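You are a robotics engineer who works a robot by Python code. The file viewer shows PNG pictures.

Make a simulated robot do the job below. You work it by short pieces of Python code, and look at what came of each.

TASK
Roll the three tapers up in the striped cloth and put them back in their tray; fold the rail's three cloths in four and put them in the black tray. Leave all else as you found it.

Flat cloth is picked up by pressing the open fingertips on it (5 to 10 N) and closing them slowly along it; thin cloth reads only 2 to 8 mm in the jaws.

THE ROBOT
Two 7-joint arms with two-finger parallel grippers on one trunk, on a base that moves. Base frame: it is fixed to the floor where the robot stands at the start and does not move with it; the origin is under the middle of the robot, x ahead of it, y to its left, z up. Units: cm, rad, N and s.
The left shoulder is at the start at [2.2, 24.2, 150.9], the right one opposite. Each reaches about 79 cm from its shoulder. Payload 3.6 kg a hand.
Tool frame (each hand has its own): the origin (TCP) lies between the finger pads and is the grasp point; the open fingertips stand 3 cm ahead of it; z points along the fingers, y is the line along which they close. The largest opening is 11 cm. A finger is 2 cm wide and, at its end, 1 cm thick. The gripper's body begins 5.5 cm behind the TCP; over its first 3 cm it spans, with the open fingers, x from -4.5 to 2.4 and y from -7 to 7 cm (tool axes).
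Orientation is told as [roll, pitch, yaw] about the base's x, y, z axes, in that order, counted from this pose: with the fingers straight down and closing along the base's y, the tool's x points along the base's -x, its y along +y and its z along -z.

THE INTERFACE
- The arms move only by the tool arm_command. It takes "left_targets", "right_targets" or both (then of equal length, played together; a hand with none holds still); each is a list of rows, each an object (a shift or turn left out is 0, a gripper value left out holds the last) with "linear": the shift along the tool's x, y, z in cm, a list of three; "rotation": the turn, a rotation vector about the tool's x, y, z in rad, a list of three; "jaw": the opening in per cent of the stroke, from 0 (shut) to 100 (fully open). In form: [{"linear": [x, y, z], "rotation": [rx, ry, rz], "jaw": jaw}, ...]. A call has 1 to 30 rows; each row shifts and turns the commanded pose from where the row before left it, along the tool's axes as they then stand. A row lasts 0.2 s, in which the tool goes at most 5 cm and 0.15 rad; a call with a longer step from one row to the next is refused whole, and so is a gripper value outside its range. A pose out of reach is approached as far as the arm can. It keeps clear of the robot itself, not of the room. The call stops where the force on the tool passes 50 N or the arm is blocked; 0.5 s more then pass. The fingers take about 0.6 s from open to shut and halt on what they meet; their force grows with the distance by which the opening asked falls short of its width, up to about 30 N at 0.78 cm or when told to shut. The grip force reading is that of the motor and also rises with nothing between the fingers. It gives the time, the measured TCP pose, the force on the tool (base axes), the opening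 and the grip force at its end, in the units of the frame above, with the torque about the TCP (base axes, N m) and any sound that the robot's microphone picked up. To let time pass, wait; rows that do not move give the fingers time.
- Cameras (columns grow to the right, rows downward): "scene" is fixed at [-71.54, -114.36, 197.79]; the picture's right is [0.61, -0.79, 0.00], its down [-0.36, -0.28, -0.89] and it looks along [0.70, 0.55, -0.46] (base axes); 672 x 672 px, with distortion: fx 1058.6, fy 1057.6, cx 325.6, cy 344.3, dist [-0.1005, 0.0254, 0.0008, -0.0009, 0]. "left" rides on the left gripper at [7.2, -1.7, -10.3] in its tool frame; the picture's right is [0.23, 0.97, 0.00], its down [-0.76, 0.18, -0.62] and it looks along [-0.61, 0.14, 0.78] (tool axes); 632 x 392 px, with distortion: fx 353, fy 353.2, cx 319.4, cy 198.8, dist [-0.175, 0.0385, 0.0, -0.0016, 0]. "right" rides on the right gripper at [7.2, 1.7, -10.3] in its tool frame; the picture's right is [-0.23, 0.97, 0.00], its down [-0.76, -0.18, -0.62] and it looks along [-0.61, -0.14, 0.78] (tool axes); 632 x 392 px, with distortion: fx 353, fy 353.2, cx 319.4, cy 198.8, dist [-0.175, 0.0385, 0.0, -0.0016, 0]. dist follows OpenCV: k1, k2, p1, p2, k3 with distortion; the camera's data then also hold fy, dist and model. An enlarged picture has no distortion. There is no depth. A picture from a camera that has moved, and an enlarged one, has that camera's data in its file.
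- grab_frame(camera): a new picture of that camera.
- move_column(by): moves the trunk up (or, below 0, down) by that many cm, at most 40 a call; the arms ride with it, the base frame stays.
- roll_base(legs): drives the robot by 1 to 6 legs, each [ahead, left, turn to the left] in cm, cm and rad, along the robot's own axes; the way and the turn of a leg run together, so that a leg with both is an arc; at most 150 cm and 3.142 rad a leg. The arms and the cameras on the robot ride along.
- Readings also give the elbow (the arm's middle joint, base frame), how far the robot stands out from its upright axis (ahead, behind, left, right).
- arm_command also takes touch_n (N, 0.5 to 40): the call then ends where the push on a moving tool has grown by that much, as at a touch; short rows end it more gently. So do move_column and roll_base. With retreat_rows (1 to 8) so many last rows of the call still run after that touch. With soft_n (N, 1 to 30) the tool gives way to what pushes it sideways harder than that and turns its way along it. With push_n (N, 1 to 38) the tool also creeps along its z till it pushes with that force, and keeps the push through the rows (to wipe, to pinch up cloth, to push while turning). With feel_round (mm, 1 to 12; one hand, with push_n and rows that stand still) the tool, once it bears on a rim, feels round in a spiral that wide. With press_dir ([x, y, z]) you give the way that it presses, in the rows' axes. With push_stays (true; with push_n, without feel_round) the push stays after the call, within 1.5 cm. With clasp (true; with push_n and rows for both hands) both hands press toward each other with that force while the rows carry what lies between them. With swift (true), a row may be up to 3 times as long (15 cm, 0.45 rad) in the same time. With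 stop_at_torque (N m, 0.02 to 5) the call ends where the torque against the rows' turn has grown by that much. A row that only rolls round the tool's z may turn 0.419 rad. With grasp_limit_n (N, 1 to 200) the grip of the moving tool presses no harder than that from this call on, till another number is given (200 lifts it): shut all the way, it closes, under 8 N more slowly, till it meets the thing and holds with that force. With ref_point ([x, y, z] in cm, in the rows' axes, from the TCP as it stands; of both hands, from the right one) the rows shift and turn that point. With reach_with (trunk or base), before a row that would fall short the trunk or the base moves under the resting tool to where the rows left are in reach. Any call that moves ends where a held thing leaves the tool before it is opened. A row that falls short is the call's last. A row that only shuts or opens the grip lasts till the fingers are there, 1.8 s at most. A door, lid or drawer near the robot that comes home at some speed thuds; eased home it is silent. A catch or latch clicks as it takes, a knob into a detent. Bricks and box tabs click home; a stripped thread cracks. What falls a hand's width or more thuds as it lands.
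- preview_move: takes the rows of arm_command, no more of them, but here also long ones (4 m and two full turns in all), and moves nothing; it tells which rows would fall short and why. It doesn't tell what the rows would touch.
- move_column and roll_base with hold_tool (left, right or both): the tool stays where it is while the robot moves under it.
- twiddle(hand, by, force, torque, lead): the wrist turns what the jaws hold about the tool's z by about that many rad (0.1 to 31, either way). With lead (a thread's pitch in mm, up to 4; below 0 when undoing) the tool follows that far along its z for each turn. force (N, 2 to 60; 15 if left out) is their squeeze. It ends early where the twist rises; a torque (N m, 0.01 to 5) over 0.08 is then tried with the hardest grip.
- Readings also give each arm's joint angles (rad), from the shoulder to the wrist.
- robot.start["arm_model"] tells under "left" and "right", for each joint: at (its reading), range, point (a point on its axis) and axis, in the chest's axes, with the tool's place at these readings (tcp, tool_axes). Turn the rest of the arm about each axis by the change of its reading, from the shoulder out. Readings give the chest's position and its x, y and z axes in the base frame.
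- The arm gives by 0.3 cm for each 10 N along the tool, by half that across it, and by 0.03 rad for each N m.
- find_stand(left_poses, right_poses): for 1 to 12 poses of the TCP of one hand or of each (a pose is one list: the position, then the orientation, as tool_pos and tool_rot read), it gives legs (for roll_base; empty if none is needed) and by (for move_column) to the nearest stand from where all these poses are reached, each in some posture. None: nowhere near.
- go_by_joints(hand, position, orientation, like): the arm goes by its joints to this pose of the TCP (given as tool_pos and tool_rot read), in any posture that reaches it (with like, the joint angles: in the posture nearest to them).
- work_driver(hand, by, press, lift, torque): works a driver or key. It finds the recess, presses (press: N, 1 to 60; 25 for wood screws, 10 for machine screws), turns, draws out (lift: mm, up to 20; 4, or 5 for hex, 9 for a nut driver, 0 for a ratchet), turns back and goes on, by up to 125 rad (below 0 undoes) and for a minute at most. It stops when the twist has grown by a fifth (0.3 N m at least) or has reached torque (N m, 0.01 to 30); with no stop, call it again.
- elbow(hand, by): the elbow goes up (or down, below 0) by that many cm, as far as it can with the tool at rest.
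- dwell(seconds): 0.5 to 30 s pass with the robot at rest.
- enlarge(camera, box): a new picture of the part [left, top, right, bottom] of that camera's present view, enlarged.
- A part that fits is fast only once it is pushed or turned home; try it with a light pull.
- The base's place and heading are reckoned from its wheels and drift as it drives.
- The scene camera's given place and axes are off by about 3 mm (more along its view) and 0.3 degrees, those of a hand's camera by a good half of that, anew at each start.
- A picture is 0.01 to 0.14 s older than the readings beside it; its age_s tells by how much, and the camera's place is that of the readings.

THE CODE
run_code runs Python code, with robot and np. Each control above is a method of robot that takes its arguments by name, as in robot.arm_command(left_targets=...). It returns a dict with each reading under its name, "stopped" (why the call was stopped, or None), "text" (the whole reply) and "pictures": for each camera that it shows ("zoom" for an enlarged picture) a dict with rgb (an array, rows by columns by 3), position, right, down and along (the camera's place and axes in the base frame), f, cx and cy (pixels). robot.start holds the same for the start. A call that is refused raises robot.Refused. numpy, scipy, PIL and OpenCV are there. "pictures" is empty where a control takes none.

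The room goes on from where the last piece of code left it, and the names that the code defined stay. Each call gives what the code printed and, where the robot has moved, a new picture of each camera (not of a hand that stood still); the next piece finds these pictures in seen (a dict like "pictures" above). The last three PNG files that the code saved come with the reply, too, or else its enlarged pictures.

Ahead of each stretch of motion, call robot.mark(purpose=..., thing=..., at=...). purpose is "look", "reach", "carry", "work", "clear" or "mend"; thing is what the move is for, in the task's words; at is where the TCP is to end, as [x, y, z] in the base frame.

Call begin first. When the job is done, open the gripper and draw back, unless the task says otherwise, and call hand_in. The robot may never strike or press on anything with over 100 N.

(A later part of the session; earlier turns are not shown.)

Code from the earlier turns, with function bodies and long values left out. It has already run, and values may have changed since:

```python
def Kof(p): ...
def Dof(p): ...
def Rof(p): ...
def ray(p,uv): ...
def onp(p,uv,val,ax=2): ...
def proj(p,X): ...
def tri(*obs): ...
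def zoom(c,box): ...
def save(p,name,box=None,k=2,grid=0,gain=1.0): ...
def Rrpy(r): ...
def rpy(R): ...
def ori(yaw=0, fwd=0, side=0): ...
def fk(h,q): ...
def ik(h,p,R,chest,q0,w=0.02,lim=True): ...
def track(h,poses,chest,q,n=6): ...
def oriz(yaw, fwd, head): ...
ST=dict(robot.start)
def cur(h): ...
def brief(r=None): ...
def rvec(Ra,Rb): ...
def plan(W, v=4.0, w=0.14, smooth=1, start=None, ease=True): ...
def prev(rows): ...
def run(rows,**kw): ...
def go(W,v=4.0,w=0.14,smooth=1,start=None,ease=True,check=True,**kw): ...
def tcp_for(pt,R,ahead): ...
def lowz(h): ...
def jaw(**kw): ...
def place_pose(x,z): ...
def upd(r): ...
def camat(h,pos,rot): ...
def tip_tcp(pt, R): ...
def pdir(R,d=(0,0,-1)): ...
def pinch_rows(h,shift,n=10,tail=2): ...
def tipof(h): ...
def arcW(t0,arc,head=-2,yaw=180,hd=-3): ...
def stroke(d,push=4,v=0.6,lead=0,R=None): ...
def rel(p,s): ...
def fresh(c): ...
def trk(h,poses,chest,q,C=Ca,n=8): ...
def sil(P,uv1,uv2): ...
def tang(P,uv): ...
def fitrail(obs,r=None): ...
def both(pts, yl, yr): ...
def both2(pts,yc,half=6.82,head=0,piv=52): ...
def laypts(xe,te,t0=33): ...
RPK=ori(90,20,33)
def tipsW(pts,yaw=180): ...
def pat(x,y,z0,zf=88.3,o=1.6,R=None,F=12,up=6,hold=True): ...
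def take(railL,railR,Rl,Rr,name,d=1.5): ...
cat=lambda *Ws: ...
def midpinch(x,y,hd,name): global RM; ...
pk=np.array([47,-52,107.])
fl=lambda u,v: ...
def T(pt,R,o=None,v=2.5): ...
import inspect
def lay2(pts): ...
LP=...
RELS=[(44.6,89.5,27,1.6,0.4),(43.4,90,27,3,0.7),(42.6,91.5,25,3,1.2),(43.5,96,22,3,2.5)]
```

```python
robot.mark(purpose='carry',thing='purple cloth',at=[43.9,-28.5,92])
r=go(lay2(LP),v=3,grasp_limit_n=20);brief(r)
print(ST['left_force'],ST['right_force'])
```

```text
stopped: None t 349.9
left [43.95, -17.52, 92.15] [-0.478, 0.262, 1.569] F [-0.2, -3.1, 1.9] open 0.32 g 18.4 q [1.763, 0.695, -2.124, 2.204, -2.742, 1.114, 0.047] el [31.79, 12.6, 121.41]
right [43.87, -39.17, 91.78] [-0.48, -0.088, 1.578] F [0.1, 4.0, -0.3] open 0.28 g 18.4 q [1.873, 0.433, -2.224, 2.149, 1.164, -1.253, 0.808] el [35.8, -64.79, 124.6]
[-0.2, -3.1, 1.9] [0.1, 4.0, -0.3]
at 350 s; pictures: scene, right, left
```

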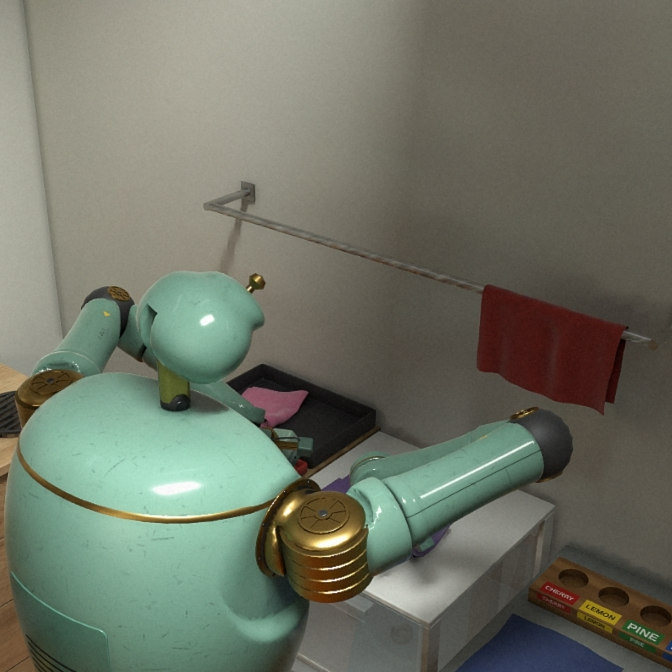

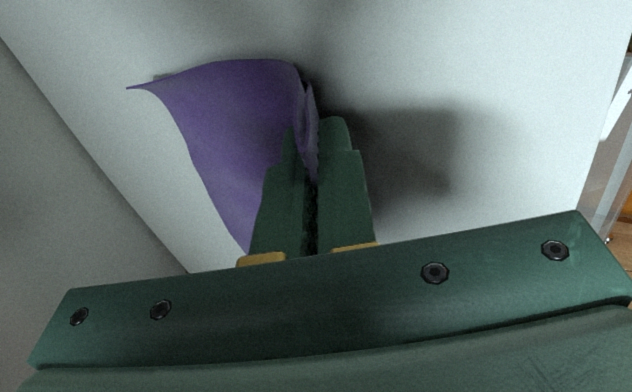

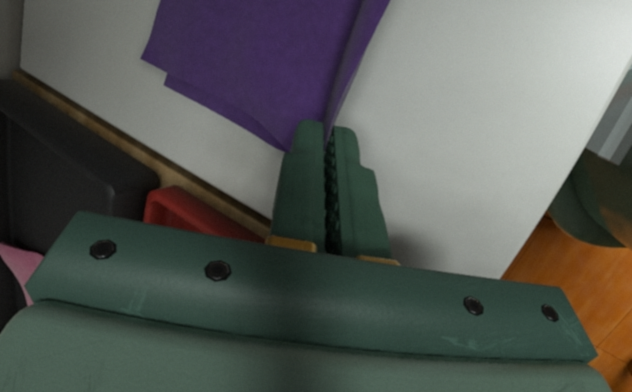

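```python
L=seen['left'];Rr_=seen['right']
for n,uv in dict(top=(141,58),bot=(164,85),edge=(290,151),far2=(160,0),r1=(328,125),r2=(365,0),r3=(390,0)).items(): print(n,onp(L,uv,87.9).round(1))
for n,uv in dict(c=(126,88),c2=(155,75),e=(230,59),e2=(293,61),f=(248,252),f2=(195,155)).items(): print(n,onp(Rr_,uv,88.2).round(1))
save(zoom('left',[120,0,420,186]),'zl.png',k=1.3,gain=1.5)
save(zoom('right',[100,30,400,216]),'zr.png',k=1.3,gain=1.3)
```

```text
top [ 58.4 -18.   87.9]
bot [ 56.1 -17.   87.9]
edge [ 47.2 -16.6  87.9]
far2 [ 57.8 -21.5  87.9]
r1 [ 45.8 -18.6  87.9]
r2 [ 46.2 -24.4  87.9]
r3 [ 45.2 -24.7  87.9]
c [ 58.8 -41.5  88.2]
c2 [ 55.2 -42.1  88.2]
e [ 49.2 -42.5  88.2]
e2 [ 45.9 -42.1  88.2]
f [ 56.7 -25.6  88.2]
f2 [ 55.8 -36.3  88.2]
at 350 s; pictures: zl.png, zr.png
```

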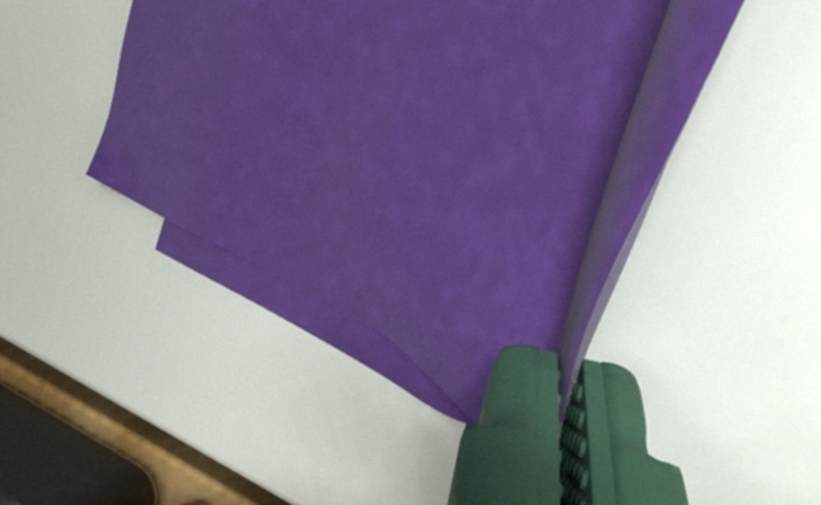

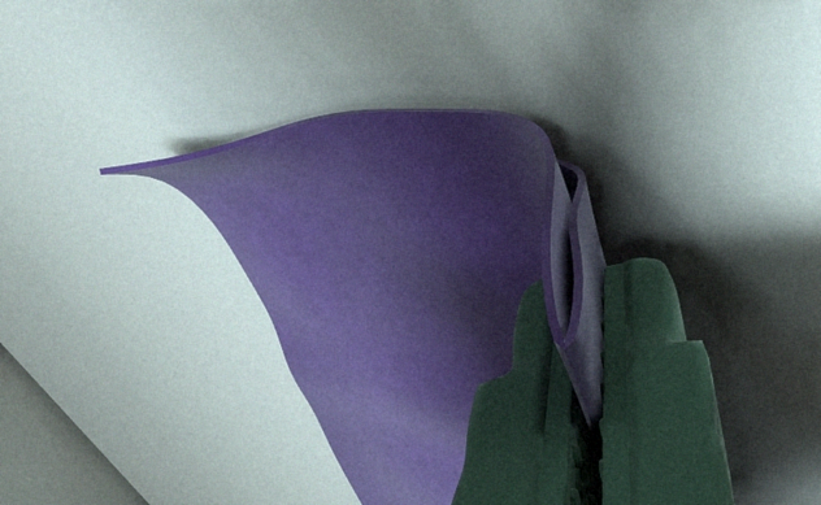

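```python
RELS=[(44.0,89.2,27,None,0.6),(43.4,89.5,27,1.6,0.4),(42.2,90,27,3,0.7),(41.4,91.5,25,3,1.2),(42.3,95.5,22,3,2.5)]
W=lay2(RELS)
RM=oriz(180,20,0)
W2={'left':[T((43,-22,97),ori(130,20,-8),5,3),T((45,-29.7,95.5),RM,8,3)],'right':[((45,-46,103),ori(90,20,18),4),(pk,RPK,4.6)]}
print(prev(plan(cat(W,W2),v=3)))
robot.mark(purpose='clear',thing='purple cloth',at=[41,-28,98])
r=go(W,v=3);brief(r)
save(fresh('left'),'l1.png',k=1.3,gain=1.3);save(fresh('right'),'r1.png',k=1.3,gain=1.2)
L1=fresh('left');R1=fresh('right')
```

```text
every row is in reach
stopped: None t 352.3
left [41.18, -17.36, 98.36] [-0.381, 0.262, 1.571] F [-0.2, -0.5, -0.3] open 3.01 g 0.1 q [1.939, 0.749, -2.07, 2.325, -2.435, 1.155, -0.084] el [30.39, 13.91, 125.91]
right [41.22, -38.97, 98.34] [-0.375, -0.084, 1.569] F [-0.4, 0.6, -0.3] open 3.04 g 0.1 q [2.056, 0.471, -2.147, 2.251, 1.487, -1.255, 0.703] el [34.29, -65.79, 130.11]
at 352 s; pictures: scene, right, left, l1.png, r1.png
```

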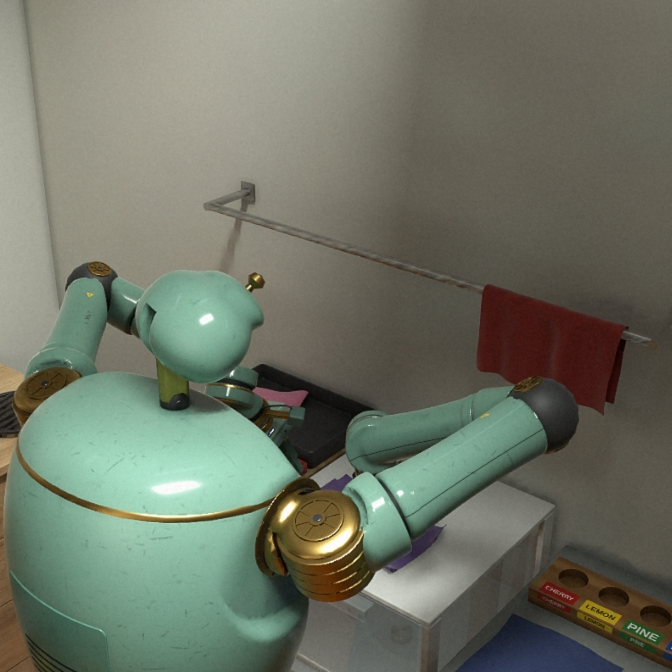

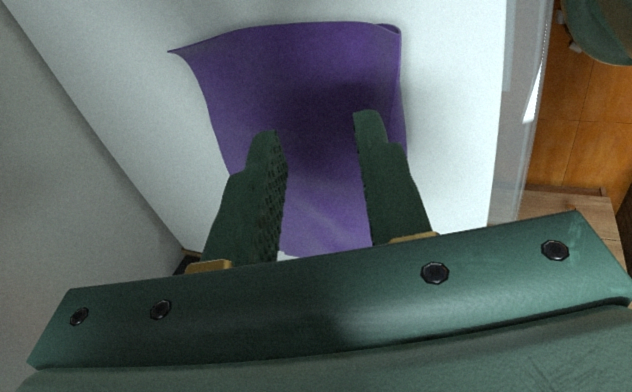

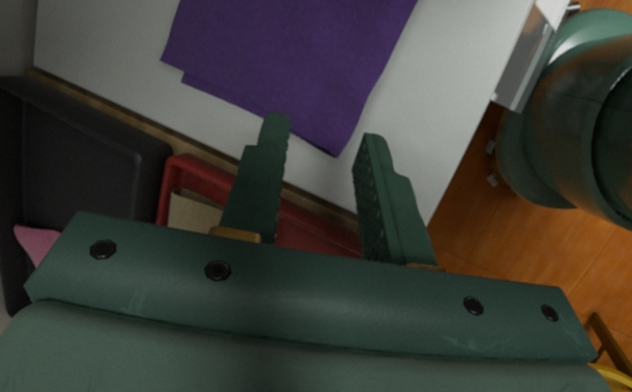

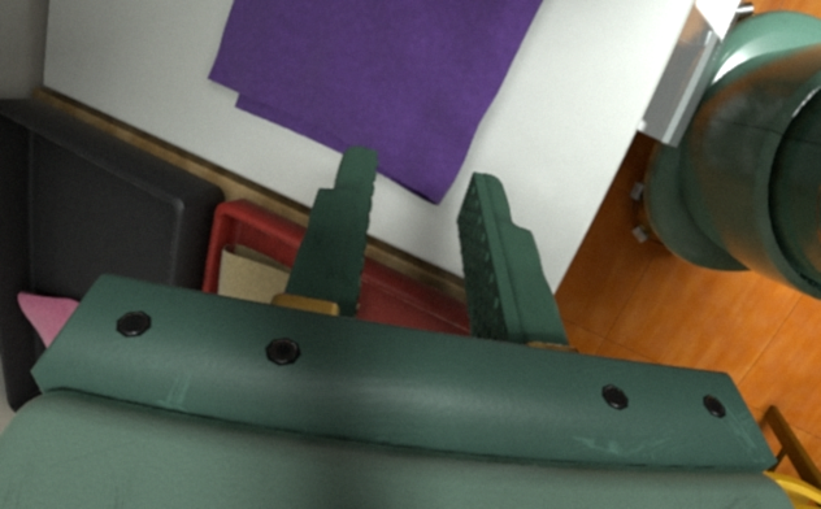

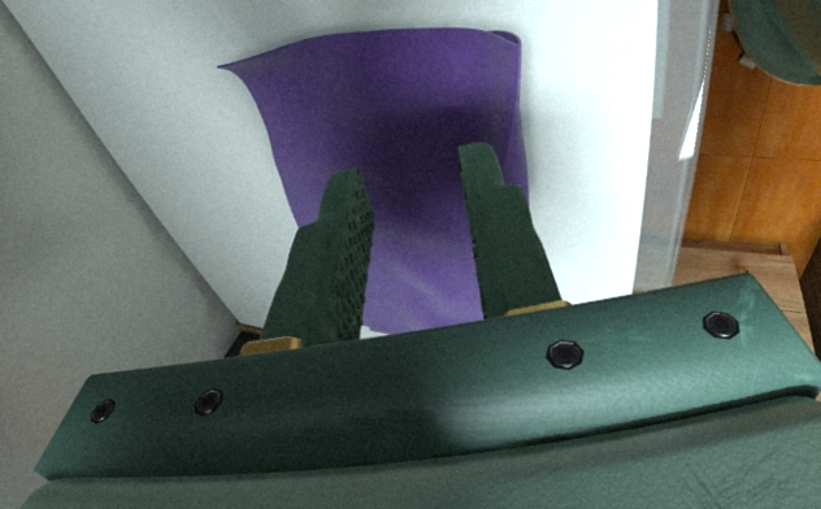

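```python
for n,uv in dict(top=(160,60),bot=(181,82),mid=(262,118),ridge=(336,157),r2=(365,97),r3=(417,0),far2=(181,0)).items(): print(n,onp(L1,uv,87.9).round(1))
for n,uv in dict(c=(167,51),e=(250,26),e2=(330,22),ridge=(400,29),r2=(405,140),f=(228,172),f2=(200,85),lend=(330,255)).items(): print(n,onp(R1,uv,88.3).round(1))
print(tri((Rr_,(126,88)),(R1,(167,51))))
save(zoom('right',[150,0,450,186]),'zr.png',k=1.3,gain=1.3)
save(zoom('scene',[300,450,480,630]),'zs.png',k=1.2,gain=1.5)
```

```text
top [ 57.8 -17.5  87.9]
bot [ 55.5 -16.5  87.9]
mid [ 48.5 -16.1  87.9]
ridge [ 42.7 -15.6  87.9]
r2 [ 42.3 -19.8  87.9]
r3 [ 41.4 -26.2  87.9]
far2 [ 57.1 -22.1  87.9]
c [ 56.1 -41.6  88.3]
e [ 48.6 -42.   88.3]
e2 [ 43.5 -41.4  88.3]
ridge [ 39.8 -40.5  88.3]
r2 [ 40.4 -33.3  88.3]
f [ 56.5 -30.   88.3]
f2 [ 54.7 -38.6  88.3]
lend [ 49.3 -19.1  88.3]
(array([ 52.88, -42.73,  91.32]), [0.32, 0.32])
at 352 s; pictures: zr.png, zs.png
```

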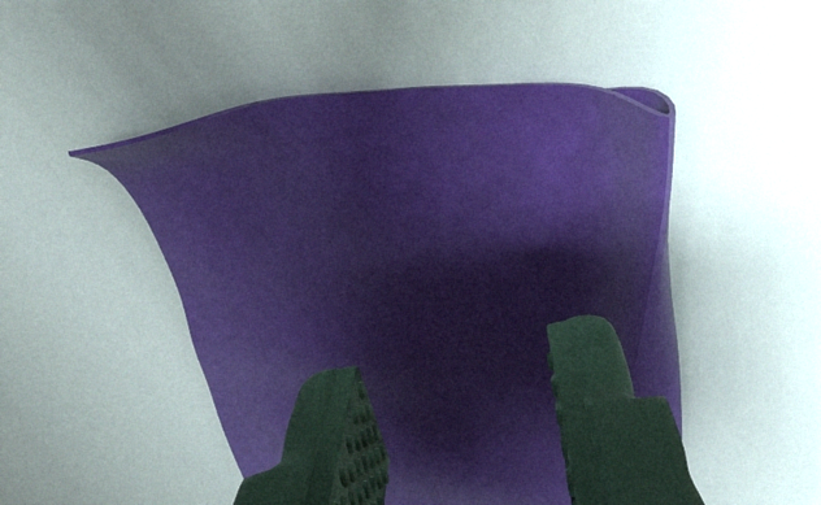

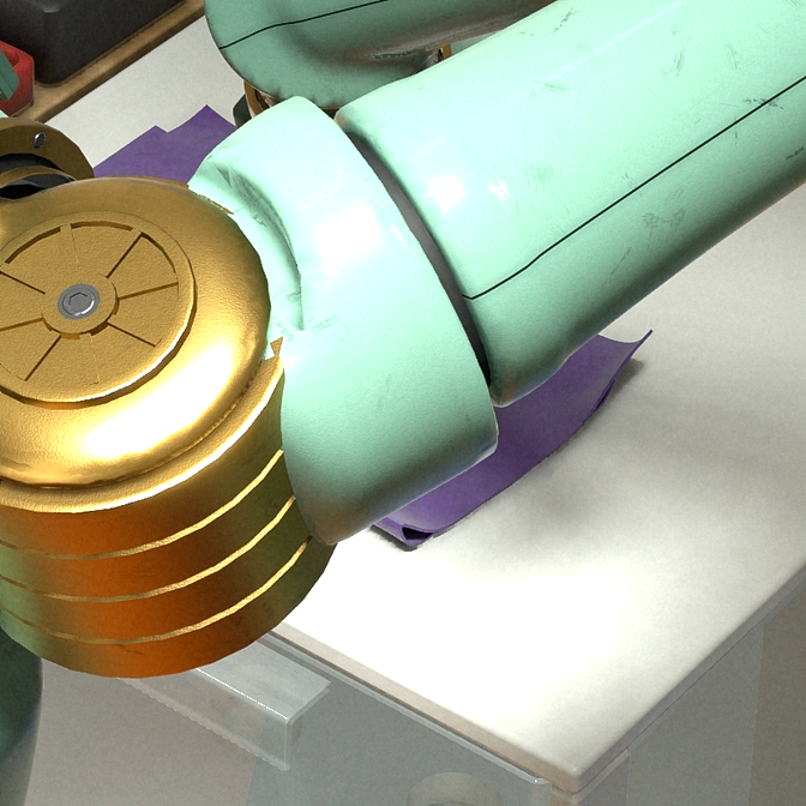

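```python
RM=oriz(180,20,-6);mL=tip_tcp((42.3,-28.3,87.75),RM)
W={'left':[((41.5,-23,97.5),ori(135,20,-7),5),(mL+[0,0,4],RM,7),(mL+[0,0,0.8],RM,7,2)],'right':[((44,-46,103),ori(90,20,18),4),(pk-[0.3,-0.5,0.3],RPK,4.6),(pk,RPK,4.6)]}
t=prev(plan(W,v=3));print(t)
if 'every row is in reach' in t:
    robot.mark(purpose='reach',thing='purple cloth',at=mL.tolist())
    r=go(W,v=3)
    r=upd(robot.arm_command(left_targets=[{'linear':[0,0,0]}]*5,push_n=8,press_dir=pdir(RM)));brief(r);print(ST['left_torque'],lowz('left'))
```

```text
every row is in reach
stopped: None t 356.4
left [42.28, -28.32, 90.95] [0.002, 0.352, 3.041] F [0.0, -0.1, 8.5] open 7.0 g 0.1 q [1.574, 0.278, -1.838, 1.953, -2.649, 1.635, 1.199] el [36.92, 0.41, 116.0]
right [46.84, -52.14, 107.02] [-0.353, -0.576, 1.569] F [0.6, 1.2, -1.2] open 4.48 g 0.0 q [2.117, 1.208, -2.007, 2.124, 1.995, -0.929, -0.368] el [19.9, -82.1, 125.0]
[0.0, -0.03, 0.01] 87.7807264897221
at 356 s; pictures: scene, right, left
```

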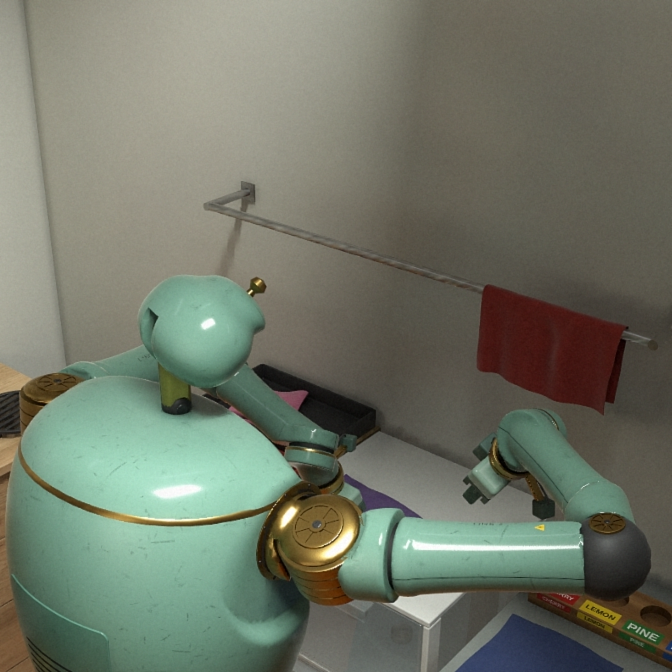

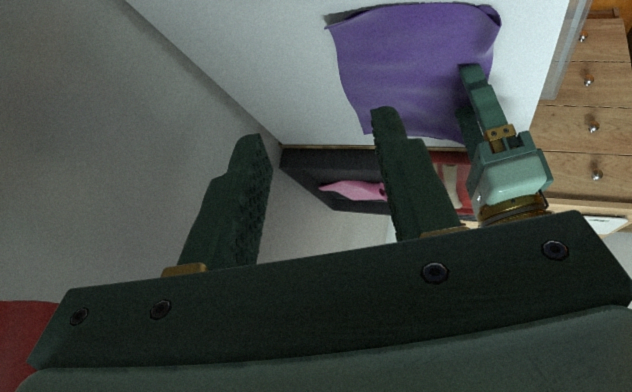

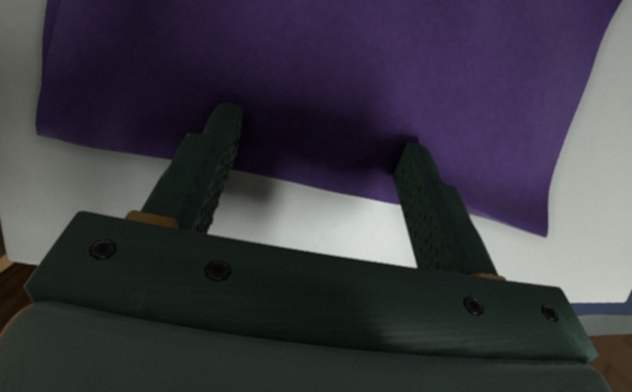

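```python
L=seen['left']
a=onp(L,(37,132),88.2);b=onp(L,(548,237),88.4);print(a,b,(a+b)/2,tipof('left'))
for uv in [(43,60),(47,5),(562,150),(620,5),(300,184)]: print(uv,onp(L,uv,87.9).round(1))
```

```text
[ 42.78 -15.83  88.2 ] [ 39.71 -41.21  88.4 ] [ 41.24 -28.52  88.3 ] [ 42.37 -28.34  87.79]
(43, 60) [ 45.9 -16.2  87.9]
(47, 5) [ 48.2 -16.4  87.9]
(562, 150) [ 44.3 -40.9  87.9]
(620, 5) [ 51.9 -42.4  87.9]
(300, 184) [ 41.3 -27.8  87.9]
at 356 s; pictures: none, as the robot has not moved
```

```python
robot.mark(purpose='work',thing='purple cloth',at=mL.tolist())
r=upd(robot.arm_command(left_targets=pinch_rows('left',[0,0,0],n=12,tail=2),push_n=7,press_dir=pdir(RM),grasp_limit_n=20));brief(r)
save(zoom('right',[290,0,540,155]),'zr.png',k=1.4,gain=1.4)
```

```text
stopped: None t 361.9
left [42.19, -28.3, 91.06] [-0.002, 0.356, 3.044] F [-1.6, 1.1, 9.8] open 0.94 g 18.8 q [1.578, 0.274, -1.838, 1.958, -2.655, 1.646, 1.206] el [36.9, 0.31, 116.08]
right [46.84, -52.13, 107.03] [-0.353, -0.576, 1.569] F [0.8, 1.2, -1.4] open 4.48 g 0.1 q [2.117, 1.208, -2.007, 2.124, 1.995, -0.93, -0.368] el [19.9, -82.1, 125.0]
at 362 s; pictures: scene, left, zr.png
```

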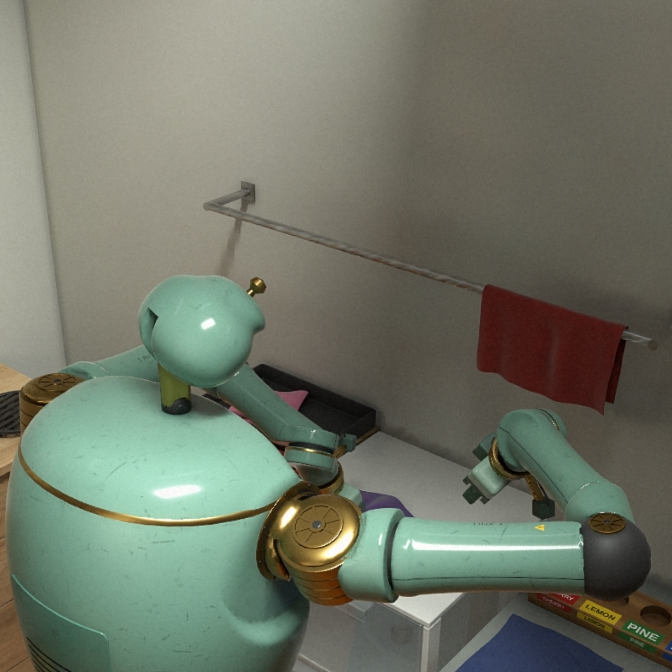

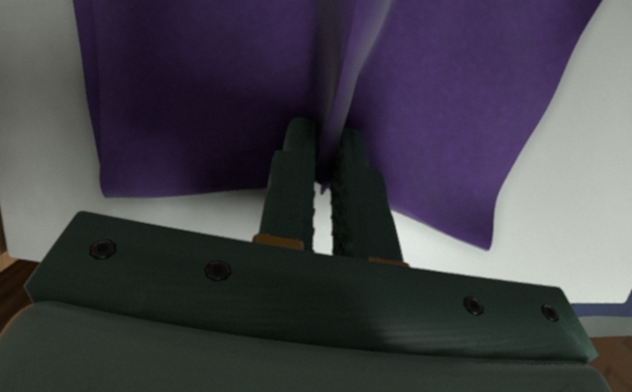

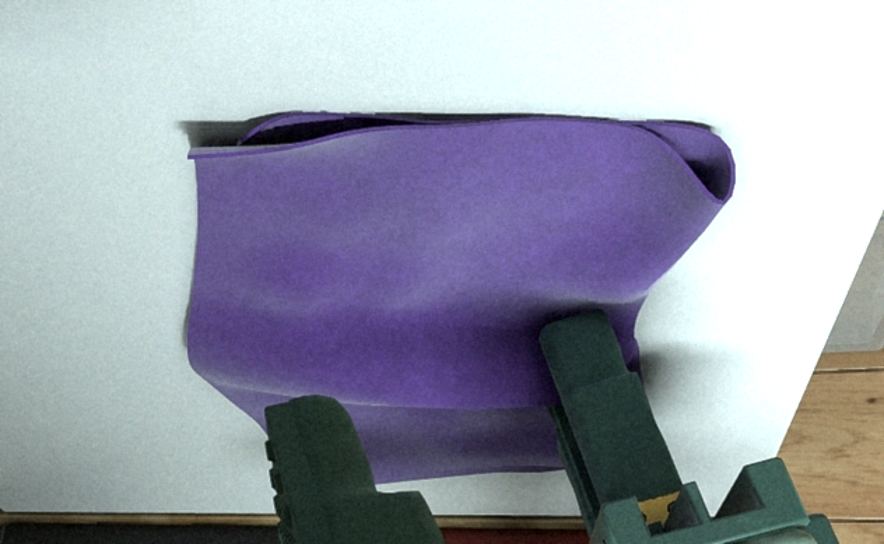

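```python
save(zoom('left',[230,60,430,230]),'zl.png',k=1.4,gain=3.0)
save(zoom('left',[60,0,600,335]),'zl2.png',k=1.4,gain=2.4)
save(zoom('scene',[330,460,450,560]),'zs.png',k=1.2,gain=1.6)
```

```text
at 362 s; pictures: zl.png, zl2.png, zs.png
```

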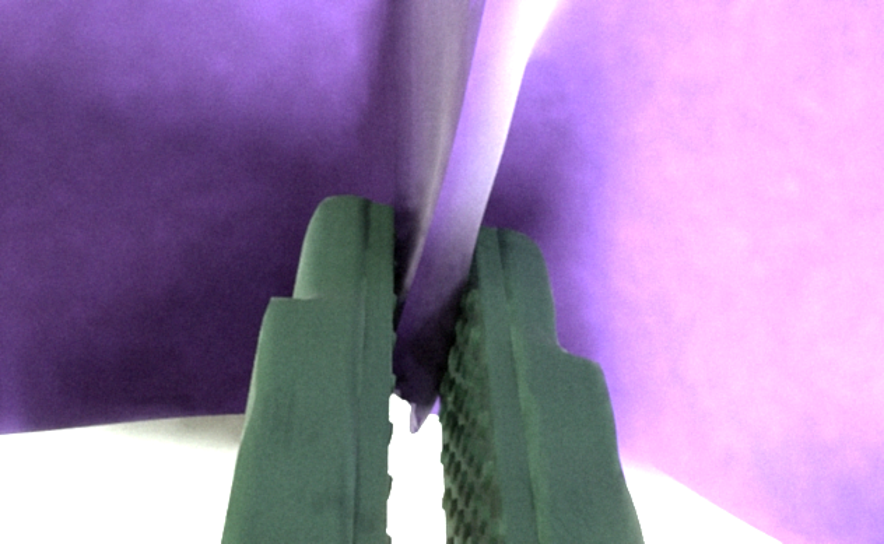

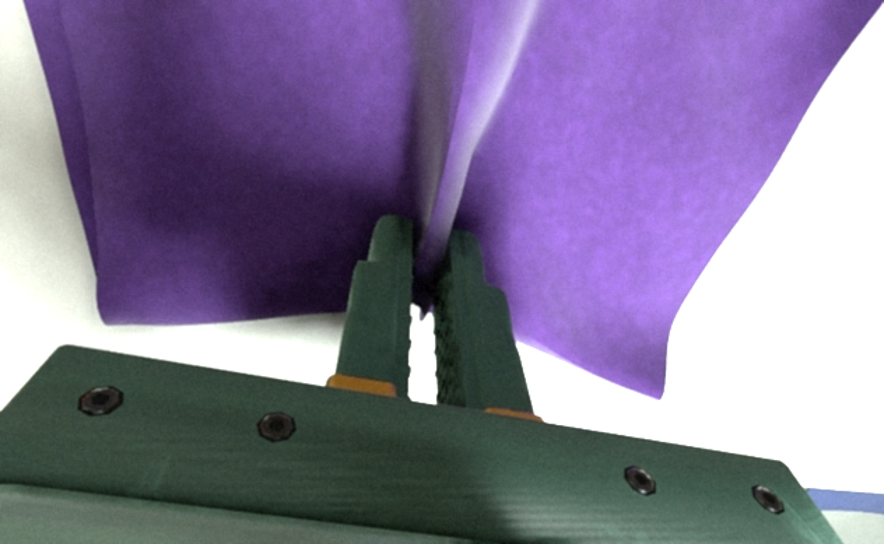

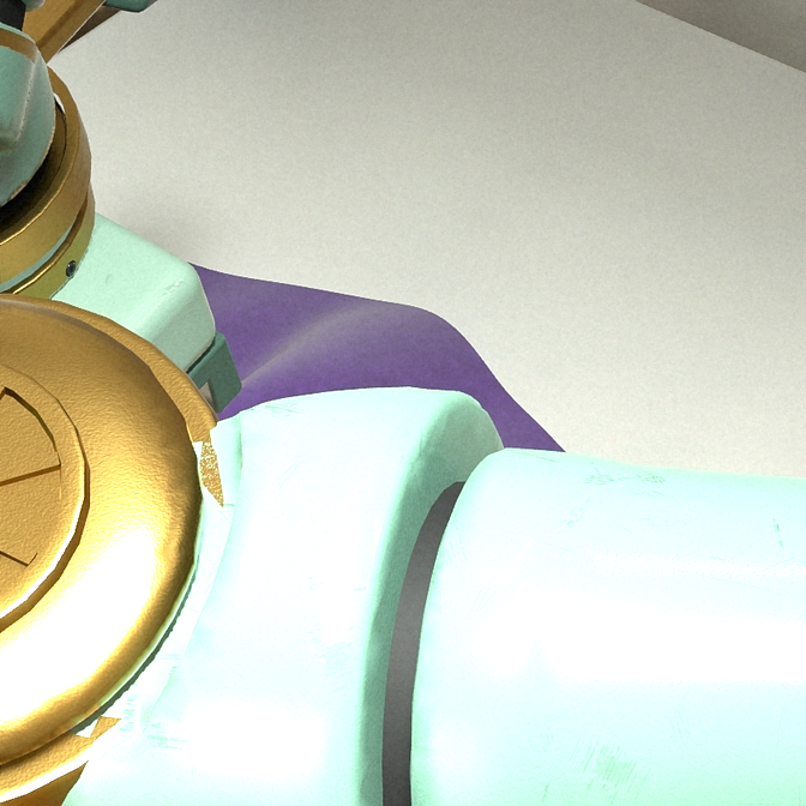

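```python
L=fresh('left');Rr_=fresh('right')
for uv in [(390,0),(362,60),(345,110),(322,193)]: print(uv,[onp(L,uv,z).round(1).tolist() for z in (90,90.8)])
for n,uv in dict(lc=(103,196),rc=(491,249),l2=(77,0),l2t=(90,0),r2=(602,0),r3=(530,138)).items(): print(n,onp(L,uv,88.0).round(1))
f=lambda u,v:(290+u/1.4*250/632,v/1.4*250/632)
for n,uv in dict(cf=(190,157),far=(188,355),far2=(262,420),crest=(450,406),crest2=(300,394),e=(450,115)).items(): print(n,[onp(Rr_,f(*uv),z).round(1).tolist() for z in (88.2,90.8)])
```

```text
(390, 0) [[49.0, -30.1, 90.0], [48.8, -29.9, 90.8]]
(362, 60) [[46.7, -29.4, 90.0], [46.6, -29.3, 90.8]]
(345, 110) [[44.8, -29.0, 90.0], [44.9, -28.9, 90.8]]
(322, 193) [[41.5, -28.6, 90.0], [41.7, -28.5, 90.8]]
lc [ 39.8 -18.7  88. ]
rc [ 38.6 -38.1  88. ]
l2 [ 48.3 -17.7  88. ]
l2t [ 48.3 -18.3  88. ]
r2 [ 51.9 -41.2  88. ]
r3 [ 44.7 -38.7  88. ]
cf [[53.4, -37.6, 88.2], [52.1, -40.5, 90.8]]
far [[56.9, -27.6, 88.2], [55.1, -31.7, 90.8]]
far2 [[55.5, -22.8, 88.2], [53.9, -27.5, 90.8]]
crest [[48.4, -23.4, 88.2], [47.6, -28.0, 90.8]]
crest2 [[53.6, -24.6, 88.2], [52.2, -29.1, 90.8]]
e [[46.3, -38.1, 88.2], [45.8, -41.0, 90.8]]
at 362 s; pictures: none, as the robot has not moved
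```

```python
p,R=cur('left');mL=tip_tcp((48.0,-29.1,87.75),RM)
W={'left':[(p+[0,0,0.5],RM,None,0.5),(p+[0,0,1.2],RM,3.5,0.4),(p+[1.5,-0.2,2.6],RM,6,1.5),(mL+[-0.5,0,2.6],RM,6.4,2),(mL+[0,0,0.9],RM,6.4,1.5)]}
robot.mark(purpose='reach',thing='purple cloth',at=mL.tolist())
r=go(W,v=2)
L2=fresh('left')
r=upd(robot.arm_command(left_targets=[{'linear':[0,0,0]}]*5,push_n=8,press_dir=pdir(RM)));brief(r);print(ST['left_torque'],lowz('left'))
save(zoom('right',[290,0,540,155]),'zr.png',k=1.4,gain=1.4)
save(fresh('left'),'zl.png',k=1.4,gain=2.2)
```

```text
stopped: None t 365.6
left [47.95, -29.14, 90.89] [-0.002, 0.344, 3.032] F [-0.6, 1.3, 8.4] open 6.19 g 0.1 q [1.564, 0.241, -1.791, 1.724, -2.552, 1.552, 1.033] el [37.09, -0.69, 115.81]
right [46.84, -52.08, 107.01] [-0.353, -0.576, 1.567] F [0.8, 1.2, -1.3] open 4.48 g 0.1 q [2.115, 1.208, -2.007, 2.124, 1.995, -0.929, -0.368] el [19.9, -82.1, 125.0]
[-0.01, 0.02, 0.0] 87.72080051076101
at 366 s; pictures: scene, left, zr.png, zl.png
```

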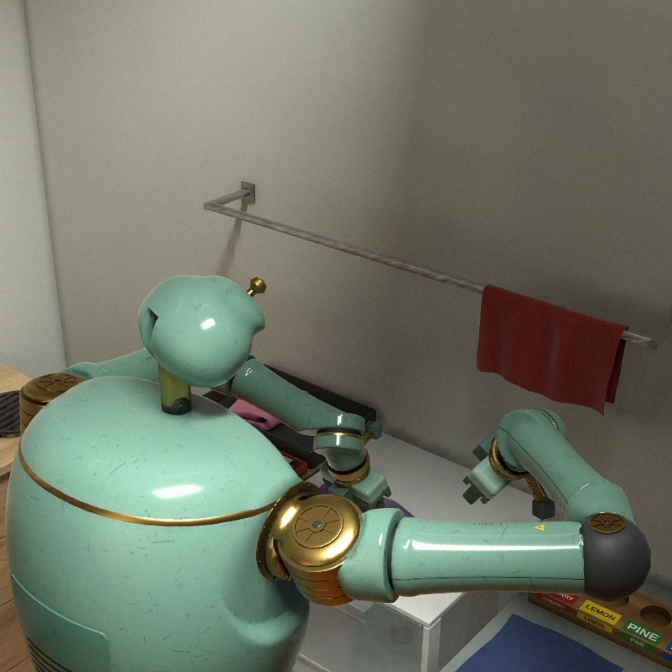

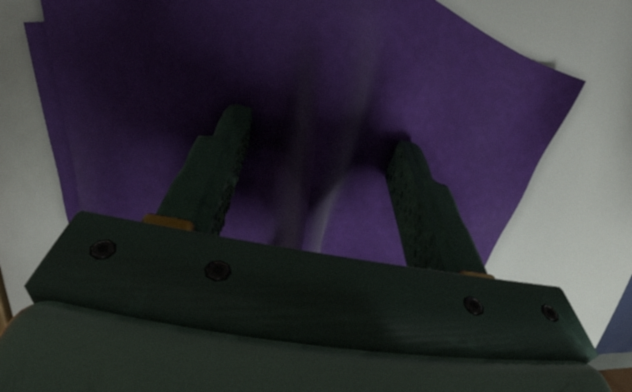

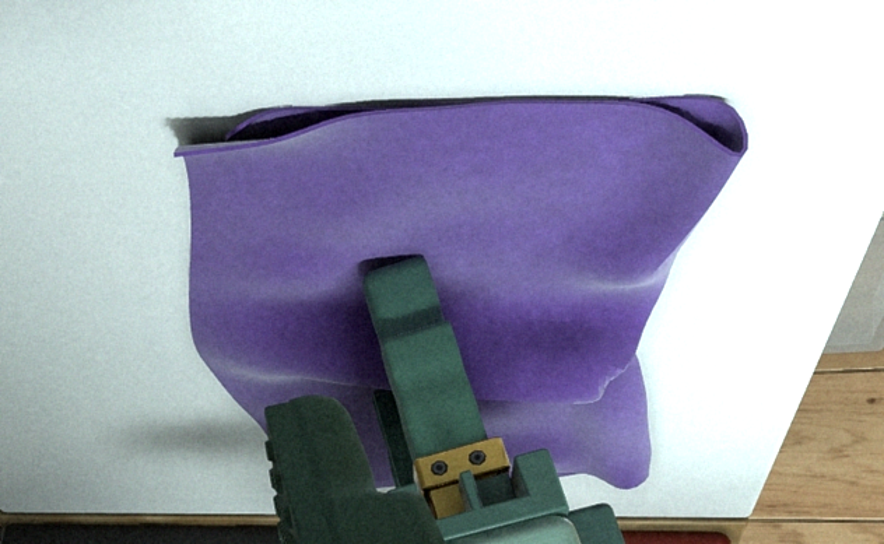

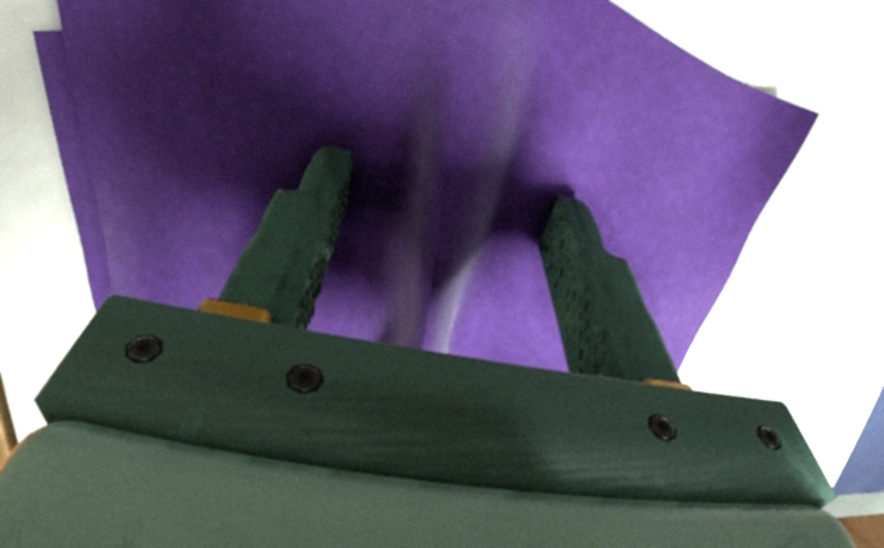

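```python
robot.mark(purpose='work',thing='purple cloth',at=mL.tolist())
r=upd(robot.arm_command(left_targets=pinch_rows('left',[0,0,0],n=11,tail=2),push_n=8,press_dir=pdir(RM),grasp_limit_n=18));brief(r)
save(zoom('right',[290,0,540,155]),'zr0.png',k=1.4,gain=1.4)
if 0.3<ST['left_opening']<0.7:
    p,R=cur('left')
    robot.mark(purpose='carry',thing='purple cloth',at=[64,-1,92])
    r=go({'left':[(p+[0,0,5],RM,None,0.8)]});brief(r)
    save(zoom('right',[290,0,560,168]),'zr.png',k=1.4,gain=1.4)
save(fresh('left'),'zl.png',k=1.4,gain=2.0)
```

```text
stopped: None t 370.3
left [47.95, -29.1, 90.9] [-0.002, 0.348, 3.03] F [0.4, -0.8, 6.1] open 1.15 g 17.2 q [1.564, 0.244, -1.792, 1.731, -2.557, 1.55, 1.037] el [37.09, -0.69, 115.81]
right [46.87, -52.09, 107.0] [-0.351, -0.576, 1.567] F [0.5, 0.9, -1.2] open 4.48 g 0.0 q [2.117, 1.208, -2.007, 2.124, 1.995, -0.93, -0.368] el [19.9, -82.1, 125.0]
at 370 s; pictures: scene, left, zr0.png, zl.png
```

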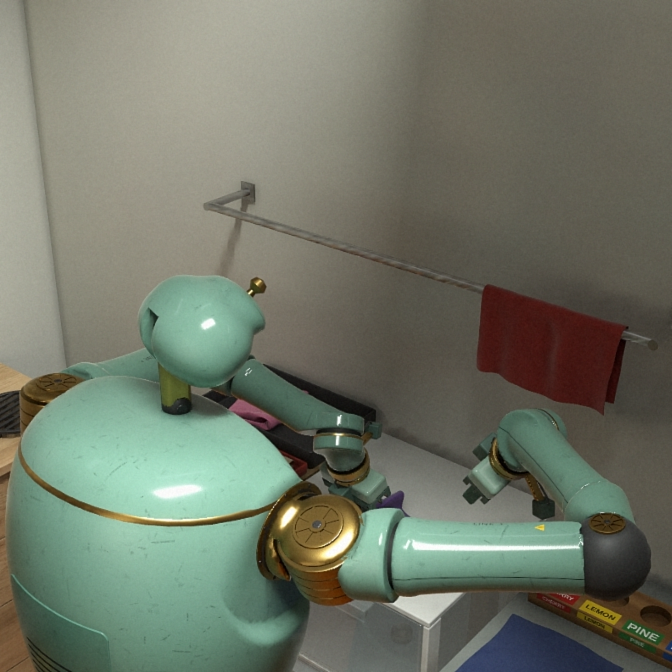

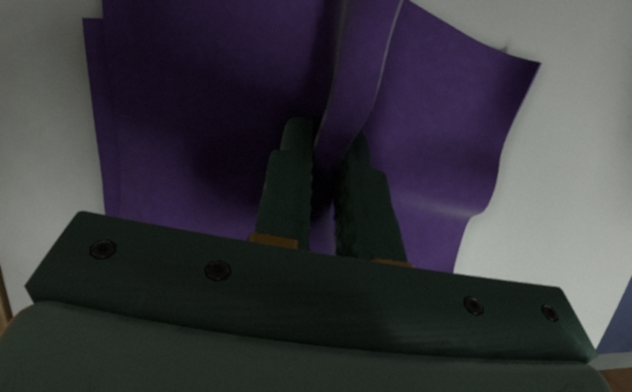

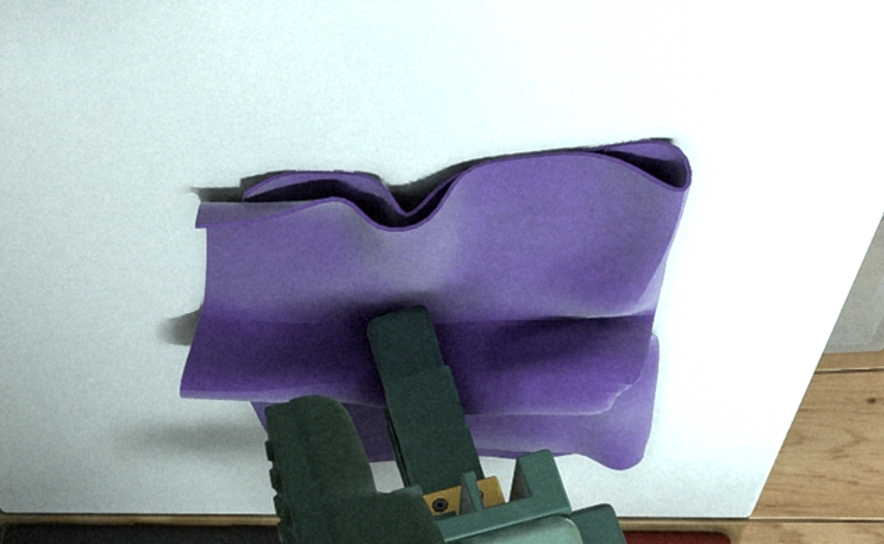

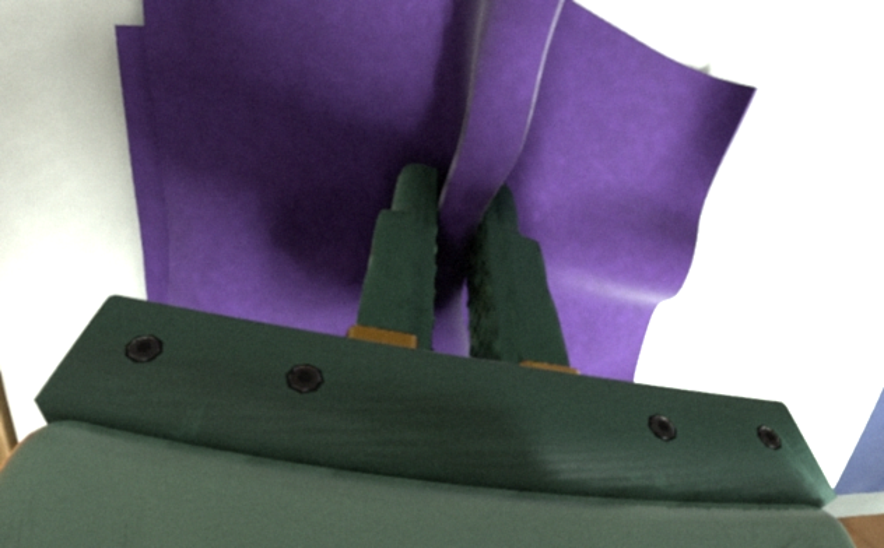

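```python
p,R=cur('left')
robot.mark(purpose='carry',thing='purple cloth',at=[64,-1,92])
r=go({'left':[(p+[0,0,5],RM,None,0.8)]});brief(r)
save(zoom('right',[290,0,560,168]),'zr.png',k=1.4,gain=1.4)
save(fresh('left'),'zl.png',k=1.4,gain=2.0)
```

```text
stopped: None t 372.1
left [47.95, -29.14, 95.62] [-0.001, 0.346, 3.039] F [-0.2, 0.1, -0.1] open 1.15 g 16.9 q [1.656, 0.257, -1.745, 1.778, -2.489, 1.625, 1.005] el [37.31, -0.3, 118.7]
right [46.89, -52.09, 107.0] [-0.351, -0.576, 1.567] F [0.7, 0.7, -1.5] open 4.48 g 0.1 q [2.117, 1.208, -2.007, 2.124, 1.995, -0.93, -0.368] el [19.9, -82.1, 125.0]
at 372 s; pictures: scene, left, zr.png, zl.png
```

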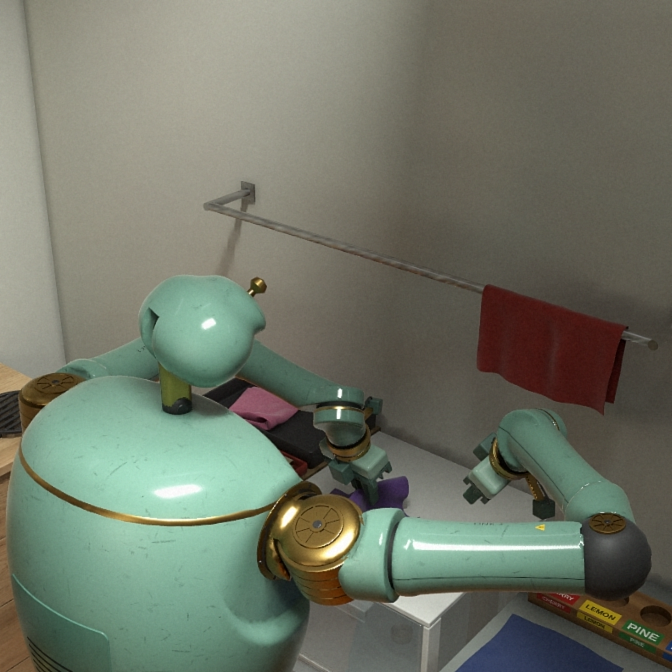

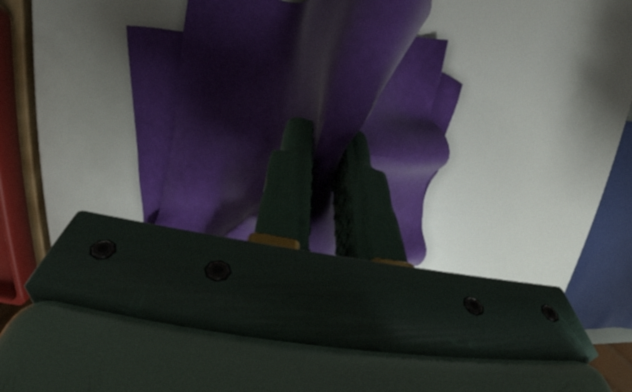

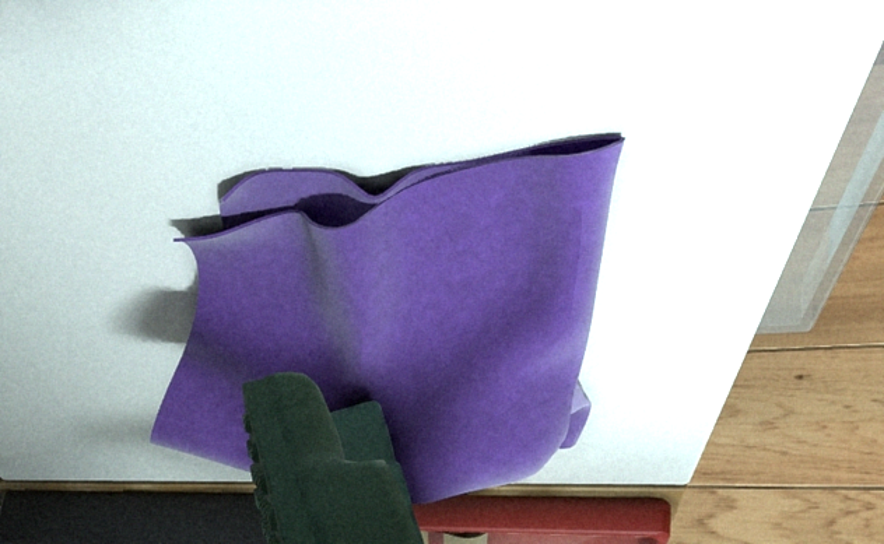

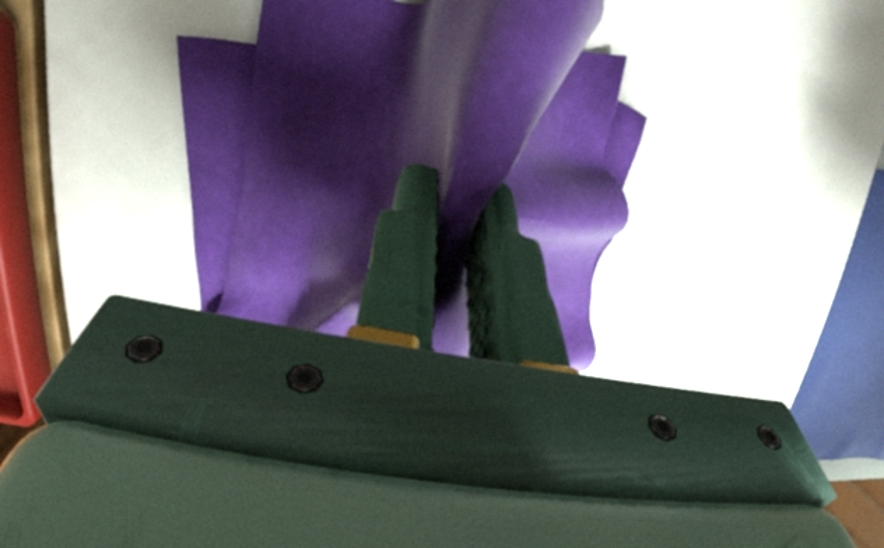

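```python
L3=fresh('left')
print('now bottom left',onp(L3,(127,27),87.8).round(1),'top left edge',onp(L3,(183,30),88.2).round(1),'right',onp(L3,(462,85),87.8).round(1),onp(L3,(447,40),88.5).round(1))
Lb=dict(L3);Lb['position']=np.array(L3['position'])-[0,0,4.72]
print('before bottom left',onp(Lb,(83,18),87.8).round(1),'top',onp(Lb,(103,18),88).round(1),'right',onp(Lb,(541,63),89.5).round(1))
save(zoom('left',[230,60,430,260]),'zl.png',k=1.4,gain=3.5)
save(zoom('scene',[320,450,440,540]),'zs.png',k=1.2,gain=1.8)
```

```text
now bottom left [ 53.5 -18.7  87.8] top left edge [ 53.5 -21.9  88.2] right [ 52.4 -37.7  87.8] [ 54.7 -36.   88.5]
before bottom left [ 53.4 -18.9  87.8] top [ 53.4 -19.9  88. ] right [ 53.6 -38.   89.5]
at 372 s; pictures: zl.png, zs.png
```

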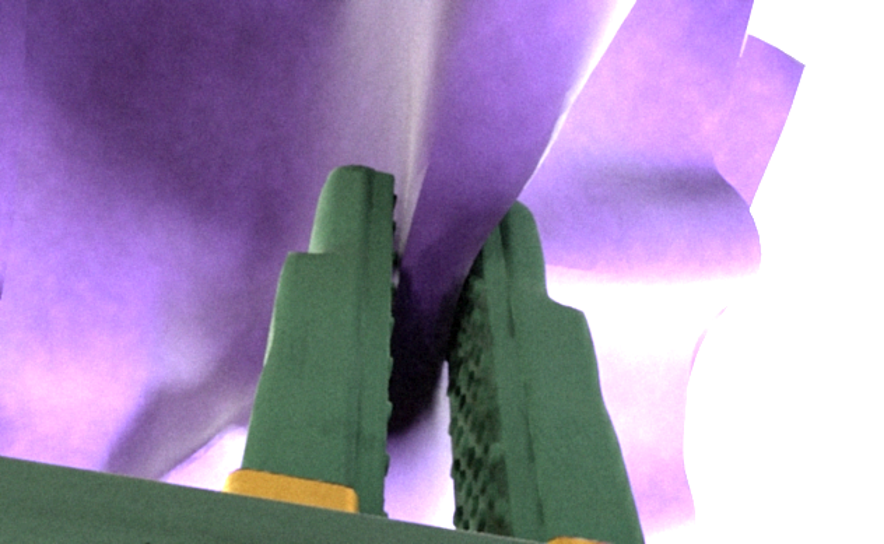

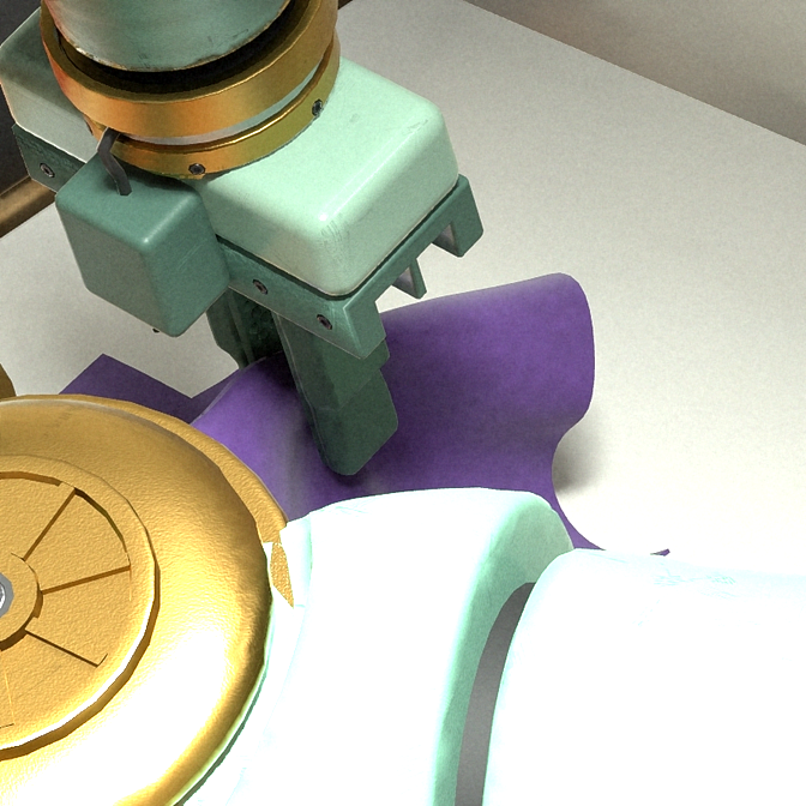

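```python
p,R=cur('left')
robot.mark(purpose='mend',thing='purple cloth',at=mL.tolist())
r=go({'left':[(mL+[0,0,0.35],RM,None,0.8)]});brief(r)
r=upd(robot.arm_command(left_targets=[{'linear':[0,0,0],'jaw':0}]*2,grasp_limit_n=200));brief(r)
save(zoom('right',[290,0,540,155]),'zr.png',k=1.4,gain=1.4)
save(fresh('left'),'zl.png',k=1.4,gain=2.4)
save(zoom('scene',[320,450,440,540]),'zs.png',k=1.2,gain=1.8)
```

```text
stopped: None t 374.0
left [47.9, -29.11, 91.34] [-0.001, 0.347, 3.039] F [0.0, -0.2, 2.7] open 1.15 g 17.1 q [1.571, 0.244, -1.787, 1.737, -2.553, 1.562, 1.04] el [37.1, -0.69, 116.02]
right [46.88, -52.1, 107.0] [-0.351, -0.576, 1.567] F [0.5, 1.0, -1.2] open 4.48 g 0.1 q [2.117, 1.208, -2.007, 2.124, 1.995, -0.93, -0.368] el [19.9, -82.1, 125.0]
stopped: None t 374.7
left [47.94, -29.11, 91.35] [-0.001, 0.347, 3.039] F [0.0, -0.3, 2.0] open 0.94 g 30.0 q [1.571, 0.244, -1.787, 1.735, -2.553, 1.562, 1.04] el [37.1, -0.69, 116.02]
right [46.89, -52.1, 107.0] [-0.351, -0.576, 1.567] F [0.8, 0.6, -1.2] open 4.48 g 0.1 q [2.117, 1.208, -2.007, 2.124, 1.995, -0.93, -0.368] el [19.9, -82.1, 125.0]
at 375 s; pictures: scene, left, zr.png, zl.png, zs.png
```

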